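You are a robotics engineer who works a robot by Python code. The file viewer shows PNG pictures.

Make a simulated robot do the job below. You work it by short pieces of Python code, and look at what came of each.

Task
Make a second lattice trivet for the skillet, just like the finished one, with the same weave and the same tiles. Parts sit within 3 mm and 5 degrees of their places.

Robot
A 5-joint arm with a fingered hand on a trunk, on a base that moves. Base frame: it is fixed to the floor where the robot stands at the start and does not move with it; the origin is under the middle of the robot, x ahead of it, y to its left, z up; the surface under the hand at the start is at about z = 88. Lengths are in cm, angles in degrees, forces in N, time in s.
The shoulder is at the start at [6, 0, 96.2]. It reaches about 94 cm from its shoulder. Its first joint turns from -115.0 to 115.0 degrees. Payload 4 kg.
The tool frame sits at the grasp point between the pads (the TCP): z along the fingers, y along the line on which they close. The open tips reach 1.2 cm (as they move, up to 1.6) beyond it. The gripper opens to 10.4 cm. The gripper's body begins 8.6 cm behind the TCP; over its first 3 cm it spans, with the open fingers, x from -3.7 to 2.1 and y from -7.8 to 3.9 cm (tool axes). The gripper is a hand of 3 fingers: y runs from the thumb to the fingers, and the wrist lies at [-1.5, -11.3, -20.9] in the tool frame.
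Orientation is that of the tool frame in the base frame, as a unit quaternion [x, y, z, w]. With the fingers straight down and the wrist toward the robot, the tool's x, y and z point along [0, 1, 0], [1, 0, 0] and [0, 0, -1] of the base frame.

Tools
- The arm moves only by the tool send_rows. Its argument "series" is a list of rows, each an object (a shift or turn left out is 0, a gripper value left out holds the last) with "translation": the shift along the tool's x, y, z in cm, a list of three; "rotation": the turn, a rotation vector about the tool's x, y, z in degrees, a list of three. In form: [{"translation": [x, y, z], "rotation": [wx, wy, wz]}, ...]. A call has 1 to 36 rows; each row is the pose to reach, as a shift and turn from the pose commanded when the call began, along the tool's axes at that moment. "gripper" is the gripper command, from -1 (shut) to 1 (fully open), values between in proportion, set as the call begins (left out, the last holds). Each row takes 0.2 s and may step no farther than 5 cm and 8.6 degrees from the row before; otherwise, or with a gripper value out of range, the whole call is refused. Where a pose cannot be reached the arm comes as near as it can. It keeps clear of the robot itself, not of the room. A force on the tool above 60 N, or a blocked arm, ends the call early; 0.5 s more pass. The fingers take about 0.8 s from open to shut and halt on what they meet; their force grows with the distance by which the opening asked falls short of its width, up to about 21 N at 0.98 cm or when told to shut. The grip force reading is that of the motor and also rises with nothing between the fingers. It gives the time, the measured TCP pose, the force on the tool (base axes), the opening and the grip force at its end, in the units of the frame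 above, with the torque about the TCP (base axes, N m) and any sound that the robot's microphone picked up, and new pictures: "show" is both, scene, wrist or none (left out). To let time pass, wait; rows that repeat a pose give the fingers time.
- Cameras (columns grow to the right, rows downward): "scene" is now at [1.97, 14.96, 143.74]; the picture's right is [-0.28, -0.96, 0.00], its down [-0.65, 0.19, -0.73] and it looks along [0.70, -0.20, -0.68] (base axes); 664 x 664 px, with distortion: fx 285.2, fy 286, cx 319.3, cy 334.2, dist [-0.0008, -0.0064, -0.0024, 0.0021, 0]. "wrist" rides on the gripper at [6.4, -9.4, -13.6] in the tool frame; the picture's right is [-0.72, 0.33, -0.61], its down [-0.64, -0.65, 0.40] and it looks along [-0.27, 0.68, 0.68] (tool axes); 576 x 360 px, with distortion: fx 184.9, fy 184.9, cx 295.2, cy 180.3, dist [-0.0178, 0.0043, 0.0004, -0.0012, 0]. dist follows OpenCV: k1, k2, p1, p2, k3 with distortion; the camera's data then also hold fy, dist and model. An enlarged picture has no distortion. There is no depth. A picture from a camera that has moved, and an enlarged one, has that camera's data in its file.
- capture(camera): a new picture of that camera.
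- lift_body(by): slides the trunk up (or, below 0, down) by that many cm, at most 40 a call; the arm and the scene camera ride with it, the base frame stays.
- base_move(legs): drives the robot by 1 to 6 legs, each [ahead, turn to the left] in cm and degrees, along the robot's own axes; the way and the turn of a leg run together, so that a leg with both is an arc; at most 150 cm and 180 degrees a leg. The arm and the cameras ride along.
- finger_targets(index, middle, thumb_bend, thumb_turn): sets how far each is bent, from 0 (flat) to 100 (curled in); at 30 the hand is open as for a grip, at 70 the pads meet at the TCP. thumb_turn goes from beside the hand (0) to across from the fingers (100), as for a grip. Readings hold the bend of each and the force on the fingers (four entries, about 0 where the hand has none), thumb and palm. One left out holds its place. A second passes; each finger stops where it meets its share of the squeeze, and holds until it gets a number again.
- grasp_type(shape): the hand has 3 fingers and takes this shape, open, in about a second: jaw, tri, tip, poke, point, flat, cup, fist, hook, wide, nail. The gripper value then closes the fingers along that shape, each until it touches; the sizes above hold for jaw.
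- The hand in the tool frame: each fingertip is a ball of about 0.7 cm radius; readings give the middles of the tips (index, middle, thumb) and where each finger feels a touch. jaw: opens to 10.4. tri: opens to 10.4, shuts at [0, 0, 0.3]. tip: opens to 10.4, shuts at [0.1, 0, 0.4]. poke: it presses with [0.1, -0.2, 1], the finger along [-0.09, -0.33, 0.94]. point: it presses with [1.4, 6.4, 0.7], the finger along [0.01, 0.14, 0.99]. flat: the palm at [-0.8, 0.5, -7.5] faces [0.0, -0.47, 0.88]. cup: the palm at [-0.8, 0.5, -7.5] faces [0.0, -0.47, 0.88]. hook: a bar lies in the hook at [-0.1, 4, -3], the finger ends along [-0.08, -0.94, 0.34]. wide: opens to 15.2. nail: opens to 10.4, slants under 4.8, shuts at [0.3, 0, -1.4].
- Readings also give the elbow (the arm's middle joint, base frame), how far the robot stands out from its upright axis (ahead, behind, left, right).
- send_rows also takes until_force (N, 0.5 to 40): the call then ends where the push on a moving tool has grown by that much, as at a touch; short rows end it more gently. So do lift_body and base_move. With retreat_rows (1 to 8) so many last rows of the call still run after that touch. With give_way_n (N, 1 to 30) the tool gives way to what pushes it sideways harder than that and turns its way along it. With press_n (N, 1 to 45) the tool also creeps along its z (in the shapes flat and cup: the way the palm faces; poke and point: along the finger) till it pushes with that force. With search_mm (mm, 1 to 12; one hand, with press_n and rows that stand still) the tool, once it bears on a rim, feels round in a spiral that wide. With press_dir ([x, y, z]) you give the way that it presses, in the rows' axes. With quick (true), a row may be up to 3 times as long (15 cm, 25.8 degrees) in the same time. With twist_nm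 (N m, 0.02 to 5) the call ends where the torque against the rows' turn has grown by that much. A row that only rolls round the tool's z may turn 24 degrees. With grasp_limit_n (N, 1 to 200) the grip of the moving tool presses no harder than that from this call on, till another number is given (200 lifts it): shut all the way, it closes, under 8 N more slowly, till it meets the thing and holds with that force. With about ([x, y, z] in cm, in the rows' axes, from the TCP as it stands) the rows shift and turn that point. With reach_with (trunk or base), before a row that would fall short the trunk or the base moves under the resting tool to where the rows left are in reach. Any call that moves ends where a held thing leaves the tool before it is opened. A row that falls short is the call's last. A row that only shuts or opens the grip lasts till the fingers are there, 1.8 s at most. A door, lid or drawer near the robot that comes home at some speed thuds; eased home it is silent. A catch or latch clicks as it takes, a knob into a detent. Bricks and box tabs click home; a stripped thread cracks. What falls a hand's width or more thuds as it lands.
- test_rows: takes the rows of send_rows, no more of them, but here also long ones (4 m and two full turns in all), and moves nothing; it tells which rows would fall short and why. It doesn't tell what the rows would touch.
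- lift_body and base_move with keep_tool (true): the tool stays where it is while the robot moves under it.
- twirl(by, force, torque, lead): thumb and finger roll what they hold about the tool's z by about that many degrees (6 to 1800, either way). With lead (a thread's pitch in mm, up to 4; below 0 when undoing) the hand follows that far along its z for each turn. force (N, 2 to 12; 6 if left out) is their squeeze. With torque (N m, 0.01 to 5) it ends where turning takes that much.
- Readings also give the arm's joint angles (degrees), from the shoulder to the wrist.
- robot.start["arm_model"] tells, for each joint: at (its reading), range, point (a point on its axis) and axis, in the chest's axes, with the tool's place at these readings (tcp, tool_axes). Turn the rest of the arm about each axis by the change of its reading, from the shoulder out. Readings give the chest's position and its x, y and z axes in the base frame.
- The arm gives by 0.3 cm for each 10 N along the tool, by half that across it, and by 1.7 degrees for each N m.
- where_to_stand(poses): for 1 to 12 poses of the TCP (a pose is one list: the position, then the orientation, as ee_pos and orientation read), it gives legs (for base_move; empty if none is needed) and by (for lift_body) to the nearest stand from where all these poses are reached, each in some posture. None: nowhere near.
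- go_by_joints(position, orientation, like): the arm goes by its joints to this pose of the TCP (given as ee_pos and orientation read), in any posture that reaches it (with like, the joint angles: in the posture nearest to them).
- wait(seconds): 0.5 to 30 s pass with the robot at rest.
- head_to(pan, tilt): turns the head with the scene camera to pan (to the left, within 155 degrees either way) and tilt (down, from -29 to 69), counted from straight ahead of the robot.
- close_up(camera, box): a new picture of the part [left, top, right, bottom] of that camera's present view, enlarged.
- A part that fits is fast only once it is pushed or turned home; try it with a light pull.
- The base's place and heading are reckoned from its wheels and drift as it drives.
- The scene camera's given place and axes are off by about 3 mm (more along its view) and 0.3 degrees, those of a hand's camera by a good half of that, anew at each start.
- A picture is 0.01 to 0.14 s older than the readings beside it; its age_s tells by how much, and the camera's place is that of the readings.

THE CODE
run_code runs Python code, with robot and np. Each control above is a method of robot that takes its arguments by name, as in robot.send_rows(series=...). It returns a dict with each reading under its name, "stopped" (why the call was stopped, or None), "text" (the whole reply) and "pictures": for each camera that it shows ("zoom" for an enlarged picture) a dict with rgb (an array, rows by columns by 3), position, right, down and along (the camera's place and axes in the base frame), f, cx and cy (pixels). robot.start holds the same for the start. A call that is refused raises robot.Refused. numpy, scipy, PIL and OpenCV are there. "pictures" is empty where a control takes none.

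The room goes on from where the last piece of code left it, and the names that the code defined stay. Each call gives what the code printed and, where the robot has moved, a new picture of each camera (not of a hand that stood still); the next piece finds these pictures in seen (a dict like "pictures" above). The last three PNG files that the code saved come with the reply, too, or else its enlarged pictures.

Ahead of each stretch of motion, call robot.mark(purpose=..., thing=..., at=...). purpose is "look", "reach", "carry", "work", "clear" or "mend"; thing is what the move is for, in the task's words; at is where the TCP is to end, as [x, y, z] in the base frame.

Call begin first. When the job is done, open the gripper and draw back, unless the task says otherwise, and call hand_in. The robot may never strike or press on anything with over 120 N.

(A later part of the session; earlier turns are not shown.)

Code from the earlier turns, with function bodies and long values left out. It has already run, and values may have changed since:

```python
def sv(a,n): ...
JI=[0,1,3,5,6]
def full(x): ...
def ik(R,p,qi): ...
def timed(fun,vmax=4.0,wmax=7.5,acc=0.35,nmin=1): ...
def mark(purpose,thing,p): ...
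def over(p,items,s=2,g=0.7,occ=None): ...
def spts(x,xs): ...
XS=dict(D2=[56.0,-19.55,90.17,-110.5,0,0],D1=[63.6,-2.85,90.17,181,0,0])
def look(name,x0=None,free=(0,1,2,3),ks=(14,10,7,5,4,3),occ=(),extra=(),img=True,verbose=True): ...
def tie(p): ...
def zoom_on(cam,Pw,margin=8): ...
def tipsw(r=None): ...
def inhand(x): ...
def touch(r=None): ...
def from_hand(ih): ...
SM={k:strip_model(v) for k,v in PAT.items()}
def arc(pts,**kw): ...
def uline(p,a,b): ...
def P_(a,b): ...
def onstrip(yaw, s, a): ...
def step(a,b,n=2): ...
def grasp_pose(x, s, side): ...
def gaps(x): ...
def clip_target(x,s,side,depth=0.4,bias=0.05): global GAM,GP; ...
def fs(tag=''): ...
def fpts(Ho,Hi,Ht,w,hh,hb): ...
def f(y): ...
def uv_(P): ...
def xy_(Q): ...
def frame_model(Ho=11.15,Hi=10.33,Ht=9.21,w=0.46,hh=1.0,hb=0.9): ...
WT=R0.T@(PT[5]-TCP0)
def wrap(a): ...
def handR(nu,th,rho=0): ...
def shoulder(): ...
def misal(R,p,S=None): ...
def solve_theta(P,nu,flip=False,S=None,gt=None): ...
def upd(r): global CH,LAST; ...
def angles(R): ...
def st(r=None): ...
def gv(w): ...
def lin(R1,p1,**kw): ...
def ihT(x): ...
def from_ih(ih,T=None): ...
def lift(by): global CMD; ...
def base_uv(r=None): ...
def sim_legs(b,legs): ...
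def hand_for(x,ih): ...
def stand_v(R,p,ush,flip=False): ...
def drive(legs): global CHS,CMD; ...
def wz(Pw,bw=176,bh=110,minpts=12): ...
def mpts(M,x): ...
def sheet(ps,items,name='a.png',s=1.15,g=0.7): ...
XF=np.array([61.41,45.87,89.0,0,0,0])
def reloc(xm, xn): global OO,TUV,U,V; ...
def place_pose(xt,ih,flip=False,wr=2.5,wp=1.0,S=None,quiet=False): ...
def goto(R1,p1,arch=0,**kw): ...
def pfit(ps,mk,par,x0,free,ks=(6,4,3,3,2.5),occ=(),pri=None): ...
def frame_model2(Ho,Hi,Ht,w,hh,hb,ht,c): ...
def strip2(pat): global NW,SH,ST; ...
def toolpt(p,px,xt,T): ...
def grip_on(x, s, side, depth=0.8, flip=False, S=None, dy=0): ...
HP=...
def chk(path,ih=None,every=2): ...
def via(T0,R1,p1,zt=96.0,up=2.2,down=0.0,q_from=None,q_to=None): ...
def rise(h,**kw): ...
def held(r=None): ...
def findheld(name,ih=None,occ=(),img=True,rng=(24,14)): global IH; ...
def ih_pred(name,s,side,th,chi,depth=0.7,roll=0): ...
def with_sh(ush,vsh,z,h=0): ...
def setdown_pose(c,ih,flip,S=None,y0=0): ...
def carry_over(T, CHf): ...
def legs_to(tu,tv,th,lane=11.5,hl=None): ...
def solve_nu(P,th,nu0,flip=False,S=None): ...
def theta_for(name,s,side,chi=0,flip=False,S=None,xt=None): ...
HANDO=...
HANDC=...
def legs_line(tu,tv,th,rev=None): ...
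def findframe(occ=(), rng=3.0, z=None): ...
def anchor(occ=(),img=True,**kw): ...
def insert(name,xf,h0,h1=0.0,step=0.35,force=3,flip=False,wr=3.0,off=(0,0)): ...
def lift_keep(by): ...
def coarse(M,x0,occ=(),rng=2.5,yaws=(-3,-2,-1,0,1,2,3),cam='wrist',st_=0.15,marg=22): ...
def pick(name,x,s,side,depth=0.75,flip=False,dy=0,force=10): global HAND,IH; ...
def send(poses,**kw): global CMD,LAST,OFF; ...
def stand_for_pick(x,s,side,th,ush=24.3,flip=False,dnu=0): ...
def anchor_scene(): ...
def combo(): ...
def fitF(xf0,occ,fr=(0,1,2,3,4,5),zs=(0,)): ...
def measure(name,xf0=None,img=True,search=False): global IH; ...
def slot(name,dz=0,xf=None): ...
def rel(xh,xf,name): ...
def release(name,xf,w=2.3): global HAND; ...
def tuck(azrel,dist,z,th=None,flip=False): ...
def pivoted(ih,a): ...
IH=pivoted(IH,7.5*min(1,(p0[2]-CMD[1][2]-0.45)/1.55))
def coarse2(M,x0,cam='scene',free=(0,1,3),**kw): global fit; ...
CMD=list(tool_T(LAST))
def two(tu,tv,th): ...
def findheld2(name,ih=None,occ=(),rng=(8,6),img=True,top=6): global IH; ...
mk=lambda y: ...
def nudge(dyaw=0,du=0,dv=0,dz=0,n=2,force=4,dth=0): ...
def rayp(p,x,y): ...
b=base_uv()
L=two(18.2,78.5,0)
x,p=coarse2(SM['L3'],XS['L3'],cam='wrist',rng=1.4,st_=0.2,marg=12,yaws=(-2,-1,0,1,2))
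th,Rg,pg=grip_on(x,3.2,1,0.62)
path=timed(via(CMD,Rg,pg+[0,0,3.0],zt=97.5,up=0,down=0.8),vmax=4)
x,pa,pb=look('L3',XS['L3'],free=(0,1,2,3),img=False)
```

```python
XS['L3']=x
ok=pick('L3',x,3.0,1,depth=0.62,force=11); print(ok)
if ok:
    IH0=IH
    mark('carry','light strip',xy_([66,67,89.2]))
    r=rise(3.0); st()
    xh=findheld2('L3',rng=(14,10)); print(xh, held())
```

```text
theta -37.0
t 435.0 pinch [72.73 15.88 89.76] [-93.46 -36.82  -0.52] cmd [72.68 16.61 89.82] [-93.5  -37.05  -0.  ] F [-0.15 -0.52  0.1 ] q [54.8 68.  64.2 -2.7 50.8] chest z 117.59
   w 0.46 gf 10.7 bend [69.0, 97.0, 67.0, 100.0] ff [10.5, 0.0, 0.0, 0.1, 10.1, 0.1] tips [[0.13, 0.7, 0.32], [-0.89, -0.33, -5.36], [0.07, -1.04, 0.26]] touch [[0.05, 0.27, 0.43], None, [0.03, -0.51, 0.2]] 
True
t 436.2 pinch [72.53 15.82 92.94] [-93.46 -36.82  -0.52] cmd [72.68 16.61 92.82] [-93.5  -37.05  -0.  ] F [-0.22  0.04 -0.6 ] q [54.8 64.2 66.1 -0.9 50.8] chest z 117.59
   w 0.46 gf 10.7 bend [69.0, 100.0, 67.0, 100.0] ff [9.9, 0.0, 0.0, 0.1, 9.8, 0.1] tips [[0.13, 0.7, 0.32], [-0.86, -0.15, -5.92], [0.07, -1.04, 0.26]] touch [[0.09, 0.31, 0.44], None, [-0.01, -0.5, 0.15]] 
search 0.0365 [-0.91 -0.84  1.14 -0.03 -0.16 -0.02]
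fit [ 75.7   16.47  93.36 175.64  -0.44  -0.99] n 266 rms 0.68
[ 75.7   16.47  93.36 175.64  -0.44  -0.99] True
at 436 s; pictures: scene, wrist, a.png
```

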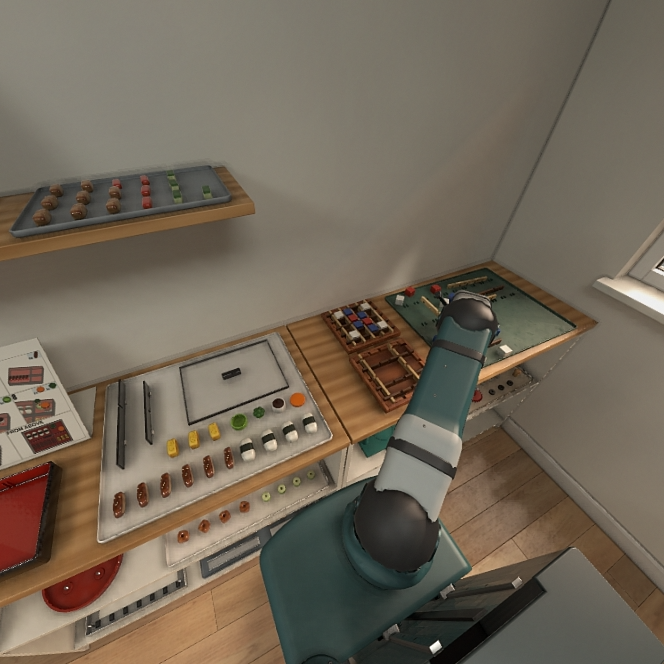

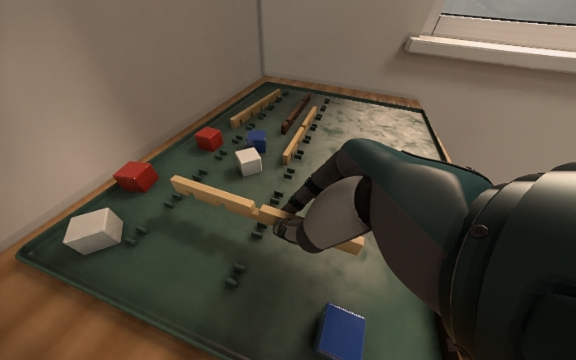

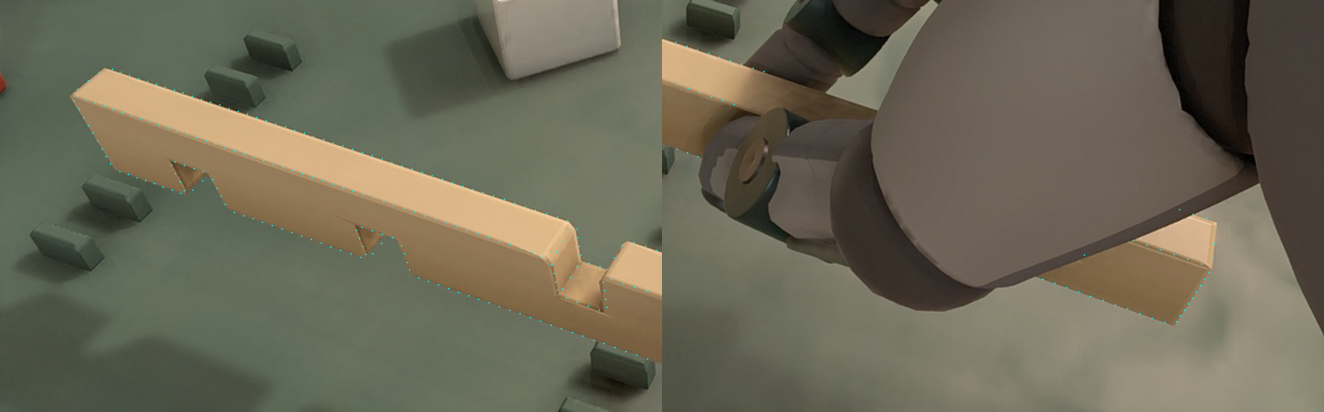

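```python
xs,(Rs_,ps_)=setdown_pose([64,65.6,89.75],IH,True,y0=40); print(xs,uv_(spts(xs,[-10.2,10.2])).round(1))
qs,e=ik(Rs_,ps_+[0,0,2],full([10,64,70,92,-130])); print(qs[JI],e)
th2,R2,p2=grip_on(xs,2,-1,0.47); print('repick',th2,ik(R2,p2,full([20,20,130,-20,37])))
def clear(path,ih=None):
    out=[]
    for R,p in path:
        H=HP[:,:3]@R.T+p; z=(H[:,2]-HP[:,3]).min(); um=(uv_(H)[:,0]+HP[:,3]).max()
        if ih is not None:
            Ro=R@ih[0]; t=p+R@ih[1]; E=np.array([t+Ro@np.array([s_,0,h]) for s_ in(-10.2,10.2) for h in(0,-2)]); z=min(z,E[:,2].min()); um=max(um,uv_(E)[:,0].max())
        out.append((z,um))
    return np.array(out)
path=timed(via(CMD,Rs_,ps_+[0,0,2.0],zt=104,up=4,down=3,q_to=qs),vmax=4,wmax=8); chk(path,IH,every=2); print(clear(path,IH).round(0).T)
```

```text
[64.   65.6  89.75 40.84  0.    0.  ] [[56.7 58.5 89.8]
 [56.7 58.5 87.8]
 [55.9 59.4 89.8]
 [55.9 59.4 87.8]
 [72.1 71.8 89.8]
 [72.1 71.8 87.8]
 [71.3 72.7 89.8]
 [71.3 72.7 87.8]]
[   9.44   66.     66.16   99.28 -128.93] 0.0021594465433097633
repick -24.073990046143606 (array([ 20.29,  34.92,   0.  , 141.84,   0.  , -39.93,  36.59]), np.float64(0.0004247062806910834))
0 [72.5 16.6 93.8] [-94. -37.  -0.] low 92.7(0) [54. 63. 68. -1. 51.] e0.00 ends [[85.9, 15.7, 92.0], [65.5, 17.3, 92.1]]
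2 [72.7 17.3 99.2] [-92. -35.  -0.] low 98.1(0) [54. 57. 69.  5. 50.] e0.00 ends [[86.1, 16.8, 97.0], [65.7, 17.7, 97.8]]
4 [ 74.   21.7 102.9] [-81. -24.   1.] low 101.7(0) [51. 51. 69. 17. 38.] e0.00 ends [[86.5, 23.8, 98.2], [66.9, 20.8, 102.8]]
6 [ 74.7  26.2 103.9] [-69. -15.   4.] low 102.6(0) [48. 49. 68. 27. 26.] e0.00 ends [[85.5, 30.8, 97.1], [68.0, 23.8, 105.0]]
8 [ 74.9  30.5 104. ] [-57.  -7.   8.] low 102.6(0) [45. 48. 67. 36. 14.] e0.00 ends [[83.2, 37.4, 95.8], [69.2, 26.7, 106.1]]
10 [ 74.6  34.7 104. ] [-44.  -1.  14.] low 102.4(0) [42. 47. 67. 44.  2.] e0.00 ends [[79.8, 43.3, 94.9], [70.4, 29.7, 106.8]]
12 [ 74.1  38.7 104. ] [-31.   3.  21.] low 102.2(0) [ 39.  47.  67.  51. -10.] e0.00 ends [[75.8, 48.3, 94.7], [71.5, 32.7, 107.1]]
14 [ 73.3  42.3 104. ] [-18.   4.  28.] low 102.0(0) [ 36.  47.  66.  58. -21.] e0.00 ends [[71.5, 52.3, 95.0], [72.7, 35.8, 107.0]]
16 [ 72.5  45.7 104. ] [-2.  2. 35.] low 101.8(0) [ 33.  47.  67.  64. -33.] e0.00 ends [[67.3, 55.2, 95.9], [73.8, 39.2, 106.7]]
18 [ 71.6  48.8 104. ] [16. -3. 40.] low 101.7(0) [ 31.  47.  67.  70. -44.] e0.00 ends [[63.4, 57.1, 97.1], [74.7, 42.7, 106.1]]
20 [ 70.7  51.7 104. ] [ 35. -12.  42.] low 101.6(0) [ 28.  47.  67.  76. -56.] e0.00 ends [[60.1, 58.1, 98.5], [75.5, 46.5, 105.3]]
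22 [ 69.9  54.4 104. ] [ 56. -21.  42.] low 101.7(0) [ 25.  48.  68.  81. -68.] e0.00 ends [[57.6, 58.4, 99.9], [75.9, 50.5, 104.4]]
24 [ 69.1  57.  104. ] [ 75. -30.  38.] low 101.8(0) [ 22.  49.  68.  87. -79.] e0.00 ends [[56.0, 58.3, 101.2], [75.9, 54.6, 103.6]]
26 [ 68.5  59.6 104. ] [ 92. -36.  31.] low 102.0(0) [ 19.  49.  68.  92. -91.] e0.00 ends [[55.1, 58.0, 102.1], [75.5, 58.9, 102.8]]
28 [ 67.8  62.1 103.6] [107. -39.  22.] low 101.9(0) [  16.   51.   69.   97. -103.] e0.00 ends [[55.0, 57.9, 102.4], [74.7, 63.2, 102.0]]
30 [ 67.2  64.7 102.2] [119. -40.  12.] low 100.8(0) [  13.   53.   69.  101. -115.] e0.00 ends [[55.5, 58.0, 101.0], [73.5, 67.5, 100.3]]
32 [66.5 67.3 97.6] [130. -38.   1.] low 96.6(0) [  10.   59.   69.  103. -127.] e0.00 ends [[56.2, 58.7, 96.0], [72.0, 71.6, 95.9]]
34 [66.4 67.8 92.2] [132. -37.  -1.] low 91.1(1) [   9.   65.   67.  100. -129.] e0.00 ends [[56.3, 58.9, 90.4], [71.7, 72.3, 90.4]]
35 [66.4 67.8 91.5] [132. -37.  -1.] low 90.4(1) [   9.   66.   66.   99. -129.] e0.00 ends [[56.3, 58.9, 89.8], [71.7, 72.3, 89.7]]
rows 36 worst ik 0.00
[[ 92.  94.  97.  98.  98.  98.  97.  96.  96.  95.  95.  95.  95.  95.  95.  95.  96.  96.  97.  98.  98.  99. 100. 101. 101. 102. 102. 102. 102. 101. 100.
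   99.  96.  93.  90.  90.]
 [ 86.  86.  86.  87.  87.  87.  86.  85.  84.  83.  81.  81.  82.  82.  82.  81.  81.  81.  82.  82.  83.  84.  85.  85.  86.  86.  87.  87.  88.  88.  89.
   89.  89.  89.  89.  89.]]
at 436 s; pictures: none, as the robot has not moved
```

```python
r=send(path); st(); print(held())
xh=findheld2('L3',rng=(12,8)); print(xh)
```

```text
t 444.6 pinch [66.54 67.01 90.62] [130.75 -37.75  -0.74] cmd [66.21 67.65 91.18] [131.71 -37.48  -0.99] F [ 0.13 -0.07 -0.6 ] q [  10.2   67.5   64.2   99.9 -128.6] chest z 117.59
   w 0.46 gf 11.3 bend [69.0, 100.0, 67.0, 100.0] ff [9.6, 0.1, 0.0, 0.1, 9.6, 0.0] tips [[0.13, 0.7, 0.32], [-0.86, -0.15, -5.92], [0.07, -1.04, 0.26]] touch [[0.05, 0.37, 0.36], None, [0.0, -0.49, 0.16]] 
True
search 0.034 [ 2.12 -1.86  1.15 -0.08  0.02 -0.09]
fit [64.01 65.42 91.65 42.66 -2.13  1.12] n 258 rms 0.70
[64.01 65.42 91.65 42.66 -2.13  1.12]
at 445 s; pictures: scene, wrist, a.png
```

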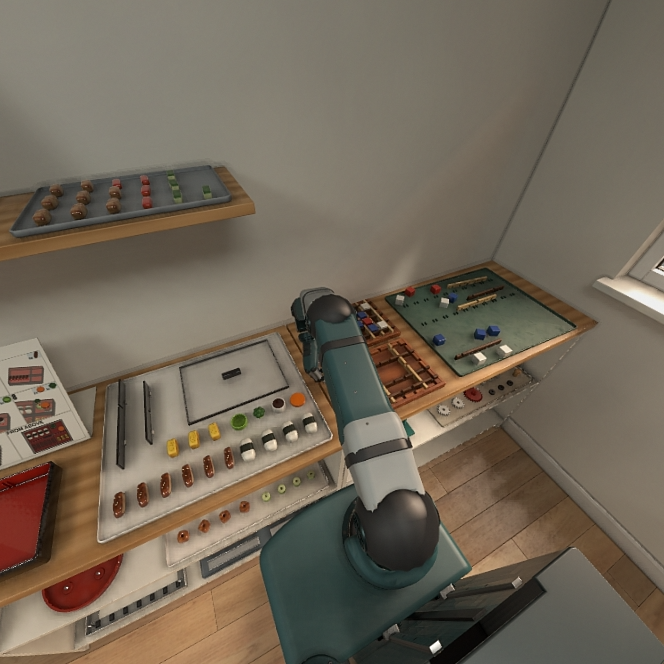

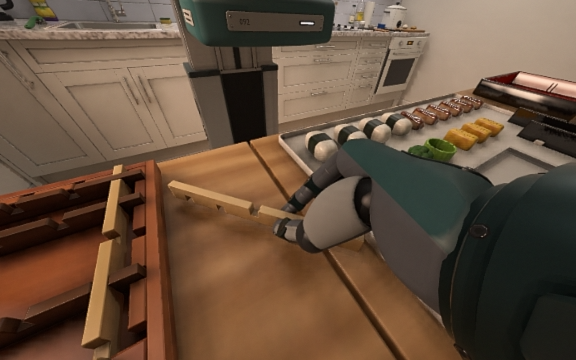

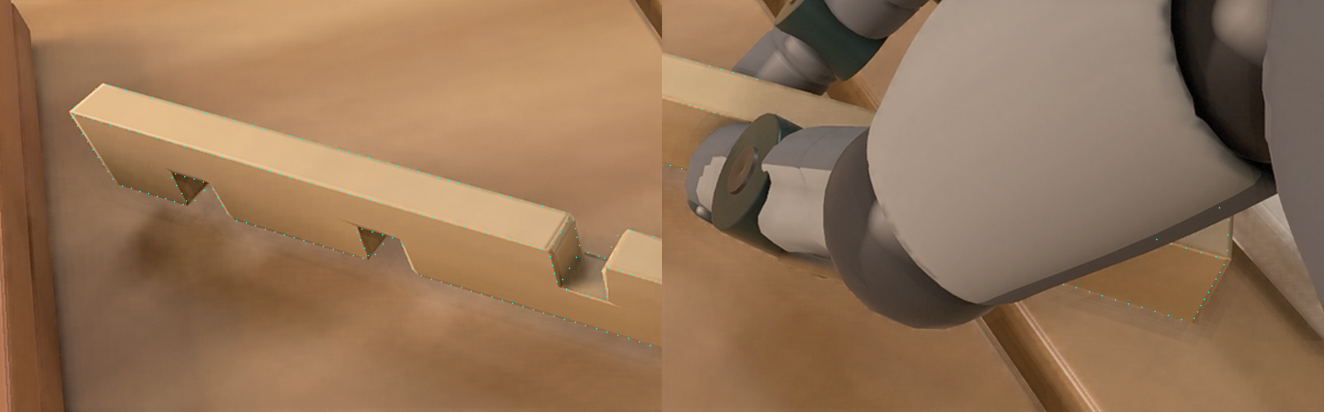

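```python
xf,pz=findframe(occ=[(SM['L3'],xh)],rng=1.6,z=89.4); sheet(pz[:4],[(combo(),xf)],'c.png')
print(uv_(spts(xh,[-10.2,10.2])).round(2))
```

```text
frame search 0.035 -0.2 -0.2 0
fit [61.43 45.71 89.49  0.64  0.    0.  ] n 573 rms 0.80
[[56.92 58.07 91.26]
 [56.95 58.15 89.26]
 [56.11 58.95 91.28]
 [56.14 59.03 89.28]
 [71.92 71.88 92.02]
 [71.94 71.96 90.02]
 [71.1  72.76 92.04]
 [71.13 72.84 90.04]]
at 445 s; pictures: c.png
```

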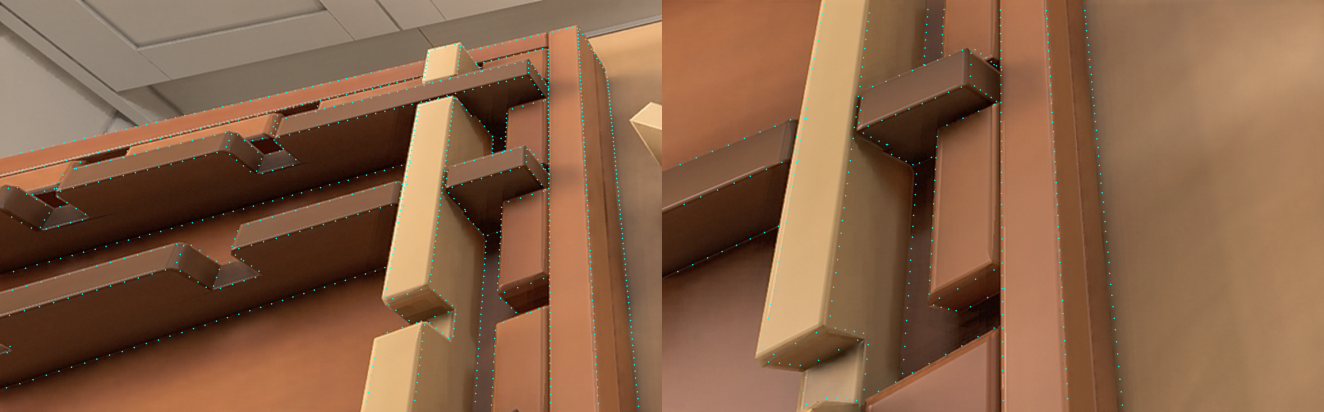

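```python
xs,(Rs_,ps_)=setdown_pose([64,65.55,90.22],IH,True,y0=42); print(xs,angles(Rs_))
rows=[(Rs_,ps_+[0,0,h]) for h in(1.2,0.8,0.45,0.15,-0.05,-0.2)]
r=send(rows,until_force=2.5); st()
xh,pa,pb=look('L3',from_ih(IH),free=range(6),img=False); sheet([pa,pb],[(SM['L3'],xh)])
```

```text
[64.   65.55 90.22 40.95  0.    0.  ] [129.96 -39.59   0.16]
STOPPED stopped in row 6: the force on the tool changed by as much as was asked; the commanded pos
t 446.5 pinch [66.6  67.19 89.13] [129.1  -40.03   0.13] cmd [66.26 67.69 89.69] [129.96 -39.59   0.16] F [-0.45 -0.24  1.2 ] q [  10.    70.2   61.8  100.2 -125.6] chest z 117.59
   w 0.47 gf 10.4 bend [69.0, 100.0, 67.0, 100.0] ff [10.3, 0.0, 0.1, 0.0, 10.0, 0.1] tips [[0.13, 0.7, 0.32], [-0.86, -0.15, -5.92], [0.07, -1.04, 0.26]] touch [[0.13, 0.2, 0.41], None, [0.12, -0.52, 0.22]] 
fit [63.99 65.53 90.28 40.91 -0.34  0.94] n 257 rms 0.59
at 446 s; pictures: scene, wrist, a.png
```

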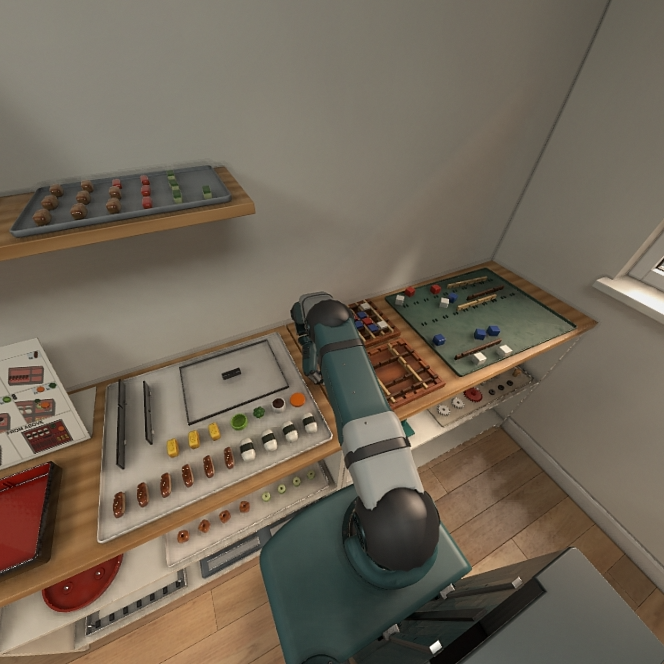

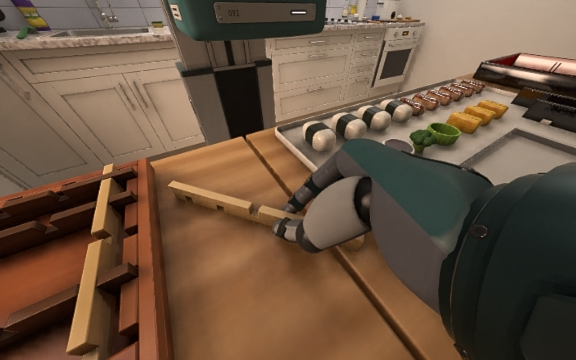

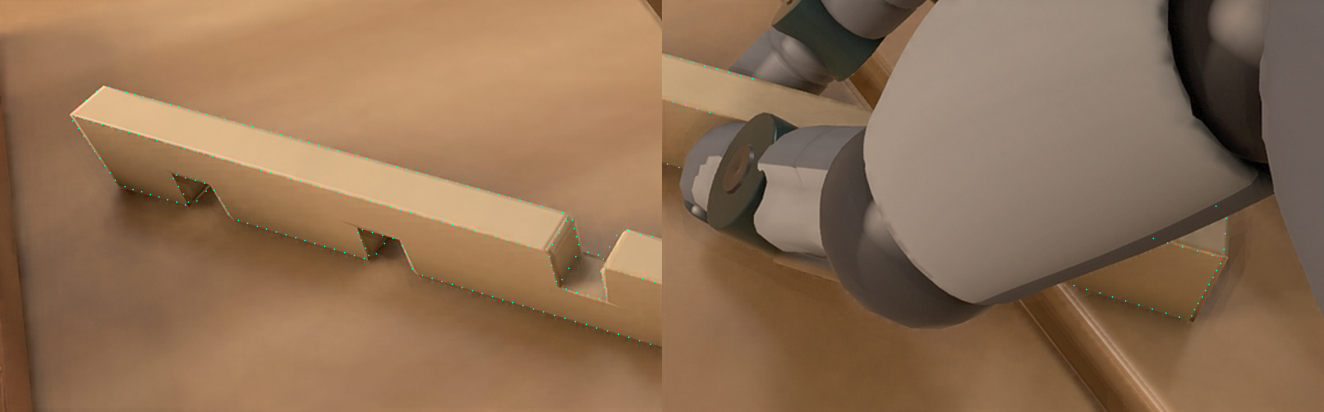

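```python
r=send([CMD,CMD],gripper=gv(2.6)); HAND=HANDO
xs2,pa,pb=look('L3',xh*[1,1,1,1,0,0],free=range(6),img=False); sheet([pa,pb],[(SM['L3'],xs2)])
xs=xs2*[1,1,0,1,0,0]+[0,0,89.75,0,0,0]
th2,R2,p2=grip_on(xs,2,-1,0.47); q2,e=ik(R2,p2+[0,0,6],full([20,20,130,-20,37])); print(th2,q2[JI],e)
path=timed(via(CMD,R2,p2+[0,0,6.0],zt=98,up=3.5,down=0,q_to=q2),vmax=4,wmax=8.3); chk(path,every=3); print(clear(path).round(0).T)
```

```text
fit [64.   65.52 90.29 40.81 -0.35  1.2 ] n 234 rms 0.60
-24.002743128034357 [ 20.39  22.02 144.2  -29.36  36.5 ] 0.00042437123301092885
0 [66.4 67.8 90.6] [130. -40.   0.] low 89.6(0) [   9.   68.   64.  100. -126.] e0.00 
3 [66.2 67.2 97.2] [122. -41.  10.] low 95.8(0) [  10.   57.   73.   97. -115.] e0.00 
6 [65.6 66.5 98. ] [104. -39.  28.] low 96.1(0) [ 11.  49.  82.  83. -95.] e0.00 
9 [65.1 66.2 98. ] [ 79. -28.  40.] low 95.7(0) [ 13.  42.  91.  69. -75.] e0.00 
12 [64.9 66.2 98. ] [ 47. -11.  42.] low 95.6(0) [ 14.  35. 101.  55. -55.] e0.00 
15 [65.  66.4 98. ] [18.  1. 36.] low 95.8(0) [ 16.  28. 110.  40. -34.] e0.00 
18 [65.3 66.6 98. ] [-5.  4. 24.] low 96.1(0) [ 17.  23. 120.  24. -14.] e0.00 
21 [65.7 66.8 98. ] [-24.  -3.  12.] low 96.4(0) [ 18.  18. 129.   7.   6.] e0.00 
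24 [65.7 66.8 97.4] [-41. -16.   3.] low 96.1(0) [ 20.  18. 140. -14.  26.] e0.00 
27 [65.4 66.7 95.6] [-49. -24.  -0.] low 94.5(0) [ 20.  22. 144. -29.  36.] e0.00 
rows 28 worst ik 0.00
[[90. 92. 95. 96. 96. 96. 96. 96. 96. 96. 96. 96. 96. 96. 96. 96. 96. 96. 96. 96. 96. 96. 96. 96. 96. 96. 95. 94.]
 [90. 90. 89. 88. 87. 86. 85. 84. 83. 82. 80. 79. 78. 76. 75. 74. 74. 73. 73. 73. 73. 72. 71. 70. 69. 68. 68. 68.]]
at 448 s; pictures: scene, wrist, a.png
```

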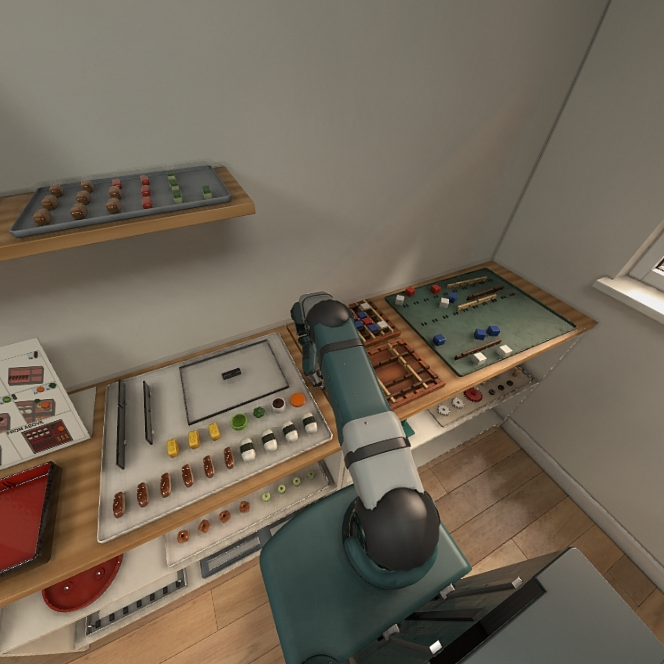

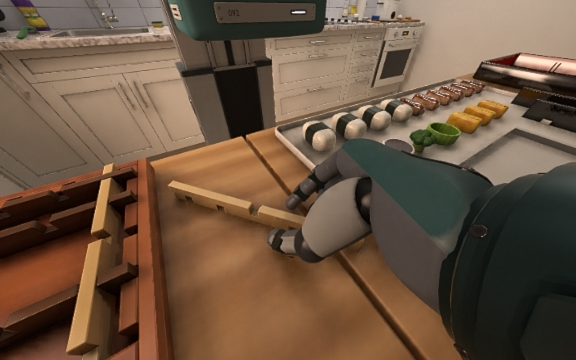

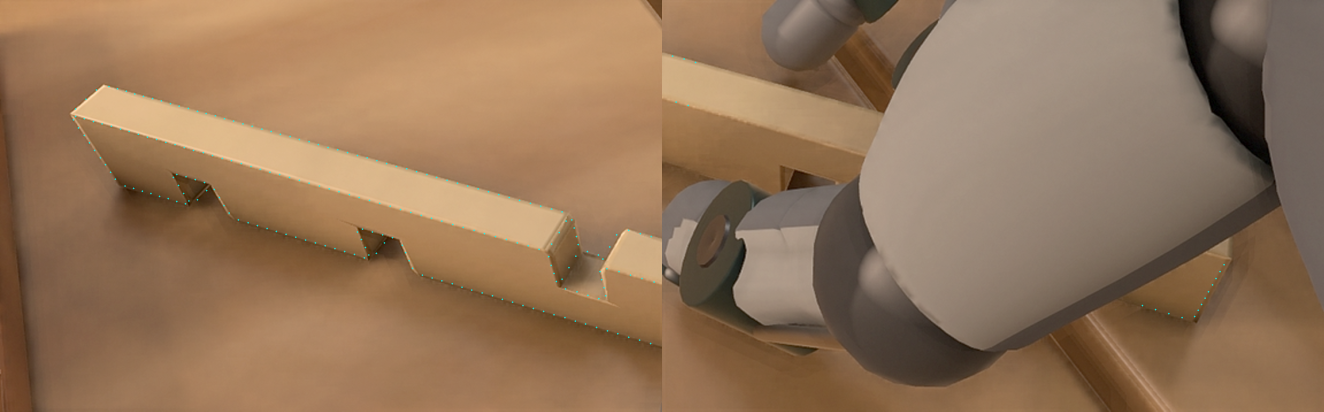

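```python
mark('reach','light strip',p2)
r=send(path); upd(robot.grasp_type(shape='jaw'))
r=send(lin(R2,p2+[0,0,3.0],vmax=1.0,acc=0.6,nmin=4),gripper=gv(2.4)); st()
x,p=coarse(SM['L3'],xs,rng=1.2,st_=0.15,marg=12,yaws=(-2,-1,0,1,2))
x,pa,pb=look('L3',x,free=(0,1,2,3),img=False,ks=(10,8,7,5,4,3)); sheet([pa,pb],[(SM['L3'],x)])
print(grip_on(x,2,-1,0.47)[0])
```

```text
t 457.1 pinch [65.9  66.21 91.89] [-49.31 -23.46   0.08] cmd [65.52 66.83 92.28] [-49.19 -24.    -0.  ] F [-0.45 -0.56 -0.1 ] q [ 20.9  29.3 142.2 -34.3  36.1] chest z 117.59
   w 2.5 gf 0.0 bend [62.0, 61.0, 60.0, 100.0] ff [0.0, 0.0, 0.1, 0.0, 0.0, 0.0] tips [[0.62, 1.79, 0.37], [-1.12, 1.98, 0.32], [0.03, -2.2, 0.31]] touch None 
coarse 0.0325 0.15 -0.0 -1
fit [64.1  65.57 89.95 40.02  0.    0.  ] n 248 rms 0.63
fit [63.93 65.63 90.22 39.91  0.    0.  ] n 252 rms 0.81
-24.988732283379637
at 457 s; pictures: scene, wrist, a.png
```

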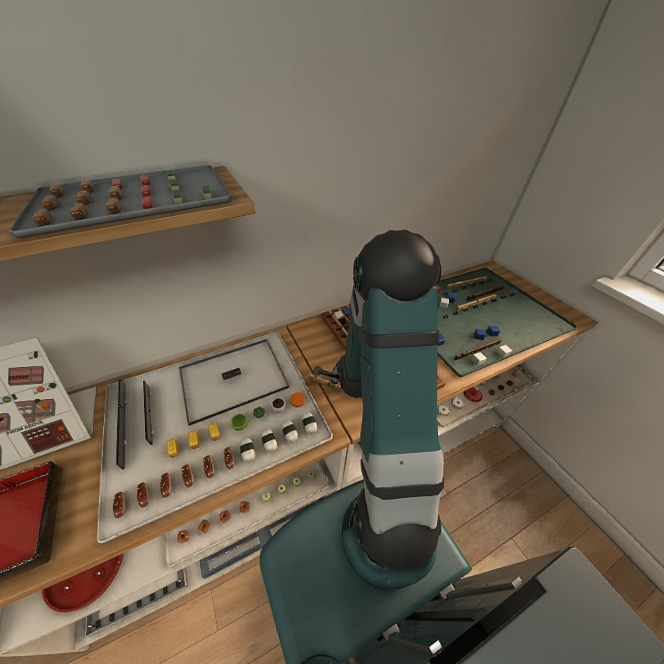

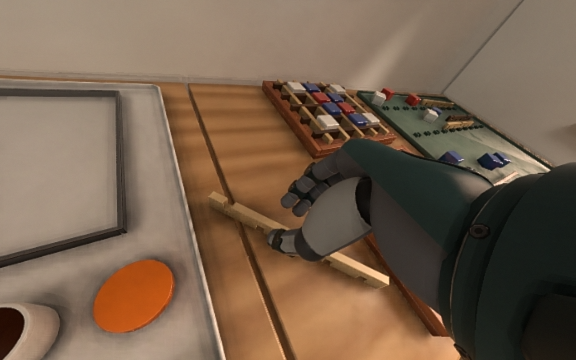

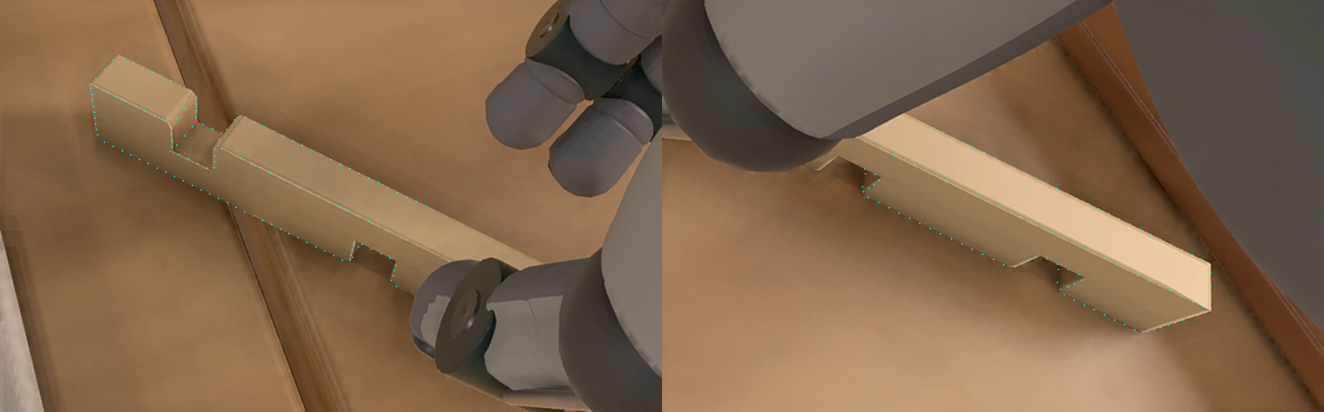

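```python
XS['L3']=x
ok=pick('L3',x,2.0,-1,depth=0.47,force=10); print(ok)
if ok:
    mark('carry','light strip',xy_(slot('L3')[:3]+[2,0,0]))
    r=rise(6.5); st()
    xh=findheld2('L3',rng=(8,6)); print(xh, held())
    Rh,ph=hand_for(slot('L3'),IH); print(angles(Rh)); v=stand_v(Rh,ph,24.3); w=uv_(ph+Rh@WT); print(v,np.hypot(w[0]-24.3,w[1]-v))
```

```text
theta -25.0
t 458.8 pinch [65.7  66.26 89.36] [-50.47 -24.72  -0.05] cmd [65.47 66.91 89.75] [-50.09 -24.99  -0.  ] F [ 1.2  -0.15  1.8 ] q [ 21.   34.9 141.5 -39.9  37.4] chest z 117.59
   w 2.35 gf 0.0 bend [61.0, 61.0, 61.0, 100.0] ff [0.0, 2.1, 0.0, 0.1, 0.0, 0.0] tips [[0.57, 1.86, 0.37], [-1.04, 1.94, 0.41], [-0.05, -1.92, 0.3]] touch [None, [-1.5, 1.6, 1.28], None] 
False
at 459 s; pictures: scene, wrist
```

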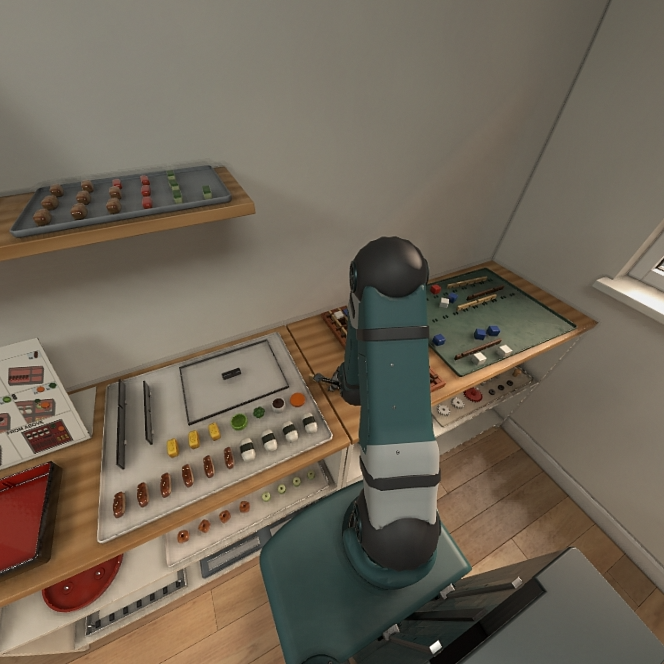

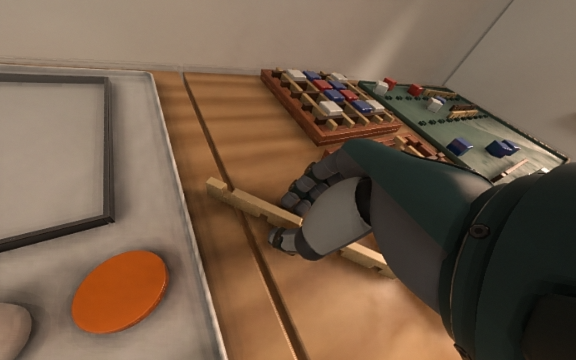

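```python
IH=ihT(x+[0,0,0.08,0,0,0])
r=send([(CMD[0],CMD[1]+[0,0,0.11])]); IH=ihT(x+[0,0,0.08,0,0,0])
r=send([CMD],gripper=-1,grasp_limit_n=10); st(); HAND=HANDC
if held():
    mark('carry','light strip',xy_(slot('L3')[:3]+[2,0,0]))
    r=rise(6.5); st()
    xh=findheld2('L3',rng=(8,6)); print(xh, held())
    Rh,ph=hand_for(slot('L3'),IH); print(angles(Rh)); v=stand_v(Rh,ph,24.3); w=uv_(ph+Rh@WT); print(v,np.hypot(w[0]-24.3,w[1]-v))
```

```text
t 460.6 pinch [65.68 66.26 89.47] [-50.44 -24.74   0.06] cmd [65.47 66.91 89.86] [-50.09 -24.99  -0.  ] F [0.12 0.12 0.27] q [ 21.   34.7 141.6 -39.6  37.4] chest z 117.59
   w 0.25 gf 9.5 bend [69.0, 69.0, 69.0, 100.0] ff [4.5, 2.5, 0.0, 0.0, 7.0, 0.0] tips [[0.63, 0.84, 0.41], [-1.07, 0.9, 0.4], [0.11, -1.02, 0.3]] touch [[0.61, 0.22, 0.41], [-1.11, 0.25, 0.39], [-0.01, -0.46, 0.31]] 
t 462.2 pinch [65.64 66.38 95.97] [-50.31 -24.76   0.15] cmd [65.47 66.91 96.36] [-50.09 -24.99  -0.  ] F [-0.15 -0.88  0.3 ] q [ 20.9  20.7 144.1 -28.3  37.5] chest z 117.59
   w 0.3 gf 10.0 bend [70.0, 69.0, 68.0, 100.0] ff [6.5, 4.0, 0.0, 0.0, 10.5, 0.0] tips [[0.63, 0.84, 0.41], [-1.0, 0.74, 0.49], [0.03, -1.03, 0.32]] touch [[0.57, 0.44, 0.4], [-0.98, 0.32, 0.33], [-0.06, -0.51, 0.29]] 
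search 0.03 [-0.27 -2.45  2.7   0.09  0.04 -0.04]
fit [63.97 65.71 96.66 39.45 -2.66  3.92] n 256 rms 0.75
[63.97 65.71 96.66 39.45 -2.66  3.92] True
[-89.54 -22.29  -3.9 ]
120.28283041132573 68.5683780791322
at 462 s; pictures: scene, wrist, a.png
```

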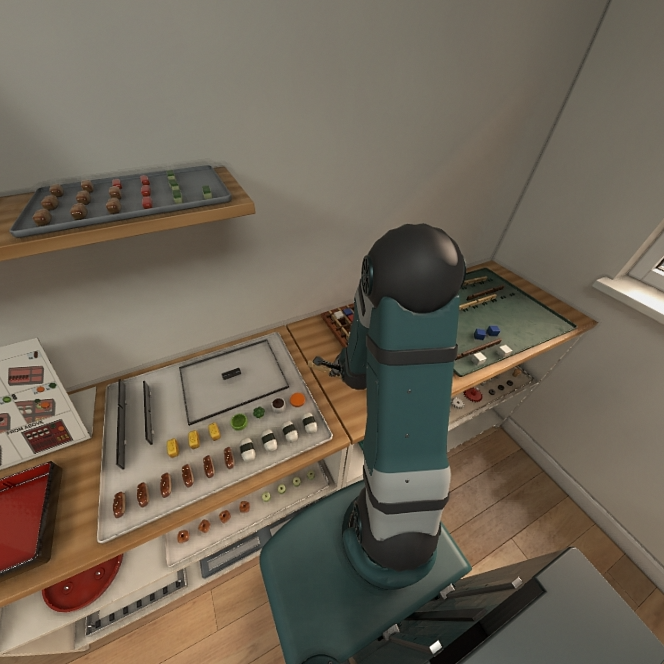

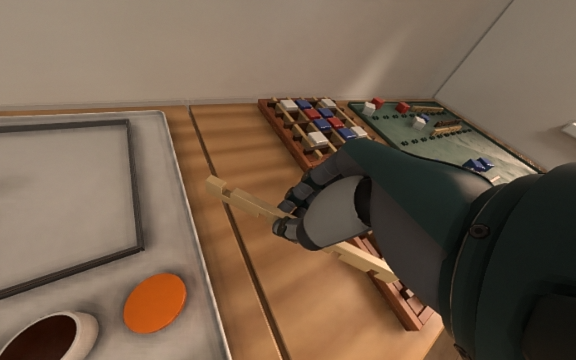

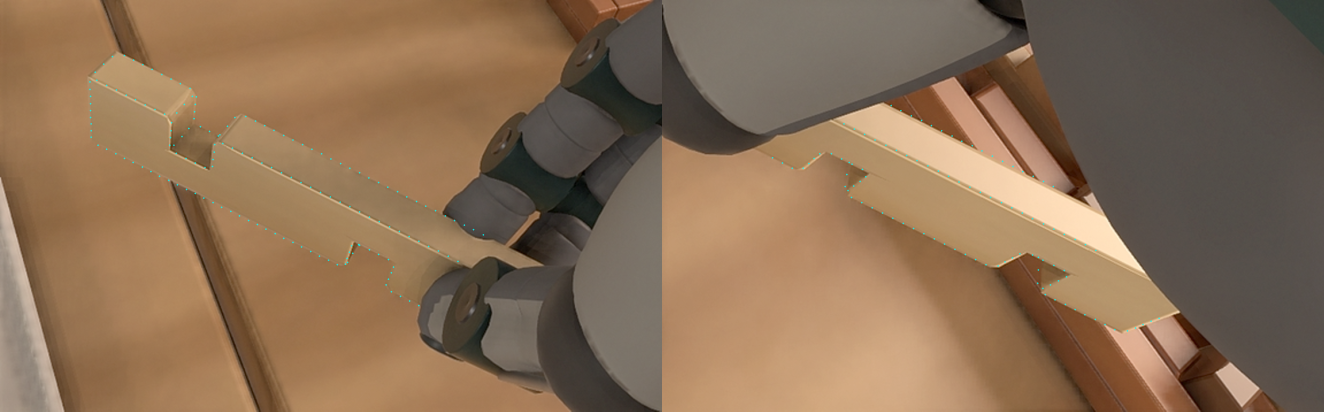

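```python
L=legs_to(18.1,115.5,0,lane=11.5,hl=-90); print(L)
drive(L); st(); print(held())
```

```text
[[-10.39, -89.56], [-36.49, 0.0], [10.37, 90.0]]
drive None 472.3 [51.25, 105.14, -19.0] [ 18.44 115.15  -2.11] 
t 472.3 pinch [ 65.7  101.2   95.89] [-52.14 -24.65  -0.03] cmd [ 65.44 101.73  96.3 ] [-51.76 -24.99  -0.  ] F [ 0.86  0.27 -0.1 ] q [ 20.9  20.8 144.1 -28.2  37.5] chest z 117.53
   w 0.16 gf 9.6 bend [70.0, 70.0, 69.0, 100.0] ff [6.1, 3.3, 0.1, 0.0, 9.4, 0.0] tips [[0.63, 0.84, 0.41], [-1.02, 0.63, 0.41], [0.1, -1.01, 0.32]] touch [[0.6, 0.37, 0.44], [-1.01, 0.3, 0.38], [0.1, -0.48, 0.31]] 
True
at 472 s; pictures: scene, wrist
```

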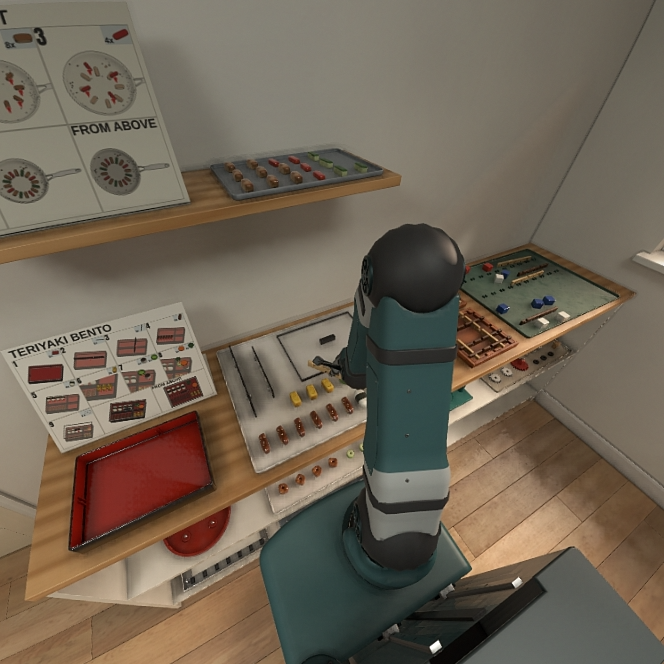

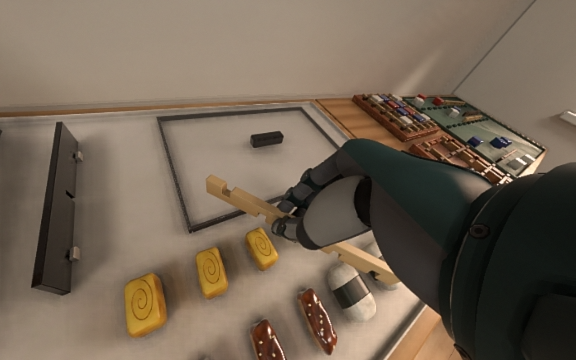

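```python
p=anchor_scene(); XF[2]=89.2
xh=findheld2('L3',rng=(4,4)); print(xh)
Rp,pp=place_pose(slot('L3',3.2),IH)
path=timed(via(CMD,Rp,pp,zt=97.5,up=0,down=1.0),vmax=4); chk(path,IH)
```

```text
coarse 0.0197 -0.4 -1.2 0
fit [61.2  44.57 89.21 -0.37  0.    0.  ] n 1514 rms 0.87
base [ 18.2  116.18  -1.74] shoulder [ 24.2  116.   117.54]
search 0.0317 [-1.1   0.71 -4.36  0.04 -0.02 -0.02]
fit [ 63.79 102.02  96.7   36.89  -1.11   3.42] n 255 rms 0.78
[ 63.79 102.02  96.7   36.89  -1.11   3.42]
misfit 1.99 -> pitch, roll [ 0.71 -2.17]
0 [ 65.5 102.5  96.9] [-52. -25.  -0.] low 95.8(0) [ 21.  20. 144. -27.  38.] e0.00 ends [[55.9, 95.6, 94.8], [72.3, 107.7, 95.2]]
2 [68.5 98.  97.4] [-55. -25.  -1.] low 96.3(1) [ 24.  23. 136. -23.  37.] e0.00 ends [[58.5, 91.6, 95.3], [75.5, 102.8, 95.6]]
4 [71.7 90.8 97.5] [-60. -25.  -1.] low 96.4(1) [ 30.  28. 125. -18.  36.] e0.00 ends [[61.3, 85.3, 95.5], [79.2, 95.0, 95.7]]
6 [73.7 83.2 97.5] [-64. -24.  -2.] low 96.4(1) [ 35.  34. 114. -13.  36.] e0.00 ends [[62.8, 78.5, 95.5], [81.5, 86.7, 95.7]]
8 [74.3 75.3 97.5] [-69. -24.  -3.] low 96.3(1) [ 40.  40. 103.  -8.  35.] e0.00 ends [[63.1, 71.5, 95.6], [82.3, 78.2, 95.7]]
10 [73.5 67.5 97.5] [-74. -24.  -3.] low 96.3(1) [45. 45. 92. -3. 34.] e0.00 ends [[62.0, 64.6, 95.6], [81.8, 69.7, 95.6]]
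12 [71.4 59.9 97.5] [-79. -24.  -4.] low 96.3(1) [51. 51. 81.  2. 33.] e0.00 ends [[59.7, 57.9, 95.6], [79.8, 61.4, 95.6]]
14 [68.1 52.8 97.4] [-83. -23.  -5.] low 96.2(1) [56. 57. 70.  6. 33.] e0.00 ends [[56.2, 51.7, 95.6], [76.5, 53.5, 95.5]]
16 [63.9 46.8 96.3] [-87. -23.  -5.] low 95.1(1) [61. 63. 60. 10. 32.] e0.00 ends [[52.0, 46.7, 94.6], [72.4, 47.0, 94.3]]
18 [63.1 45.9 94.2] [-88. -23.  -6.] low 93.0(1) [61. 66. 57.  9. 32.] e0.00 ends [[51.2, 45.9, 92.5], [71.6, 45.9, 92.3]]
rows 19 worst ik 0.00
at 472 s; pictures: a.png
```

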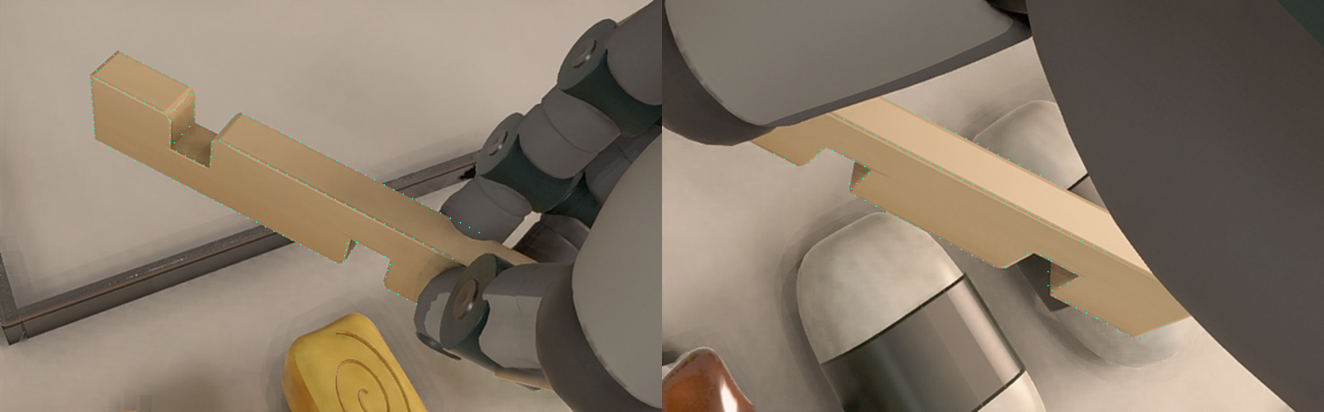

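```python
r=send(path); st()
xh=findheld2('L3',rng=(3,3),img=False,occ=[(combo(),XF)])
anchor(occ=[(SM['L3'],xh)],rng=1.5,img=False)
xh,xf,d=measure('L3')
```

```text
t 476.5 pinch [62.92 45.24 93.55] [-88.15 -22.53  -5.46] cmd [63.24 45.82 93.93] [-88.21 -22.99  -5.53] F [-0.27  1.17 -0.6 ] q [61.8 66.9 55.5 10.1 31.3] chest z 117.53
   w 0.26 gf 10.3 bend [70.0, 69.0, 68.0, 100.0] ff [6.1, 3.3, 0.0, 0.0, 9.5, 0.1] tips [[0.63, 0.84, 0.41], [-1.14, 0.86, 0.4], [0.1, -1.01, 0.32]] touch [[0.6, 0.38, 0.37], [-1.07, 0.32, 0.45], [0.03, -0.44, 0.32]] 
search 0.0295 [ 0.22  1.16 -3.25  0.09 -0.07 -0.11]
fit [61.4  45.82 94.35  1.14  0.41 -0.18] n 249 rms 0.67
frame search 0.0235 0.5 0.7 0
fit [61.89 46.62 89.34 -0.26  0.    0.  ] n 1055 rms 0.80
base [ 17.42 115.22  -1.48] shoulder [ 23.41 115.07 117.54]
fit [60.93 45.07 94.36  1.43  0.38 -0.17] n 250 rms 0.68
fit [61.38 45.86 89.36 -0.02 -0.37 -0.06] n 2542 rms 0.88
vs slot (along, across, up): start [-0.43 -1.05  3.14] mid [-0.44 -0.8   3.02] end [-0.44 -0.55  2.89] roll -0.2
at 476 s; pictures: scene, wrist, a.png
```

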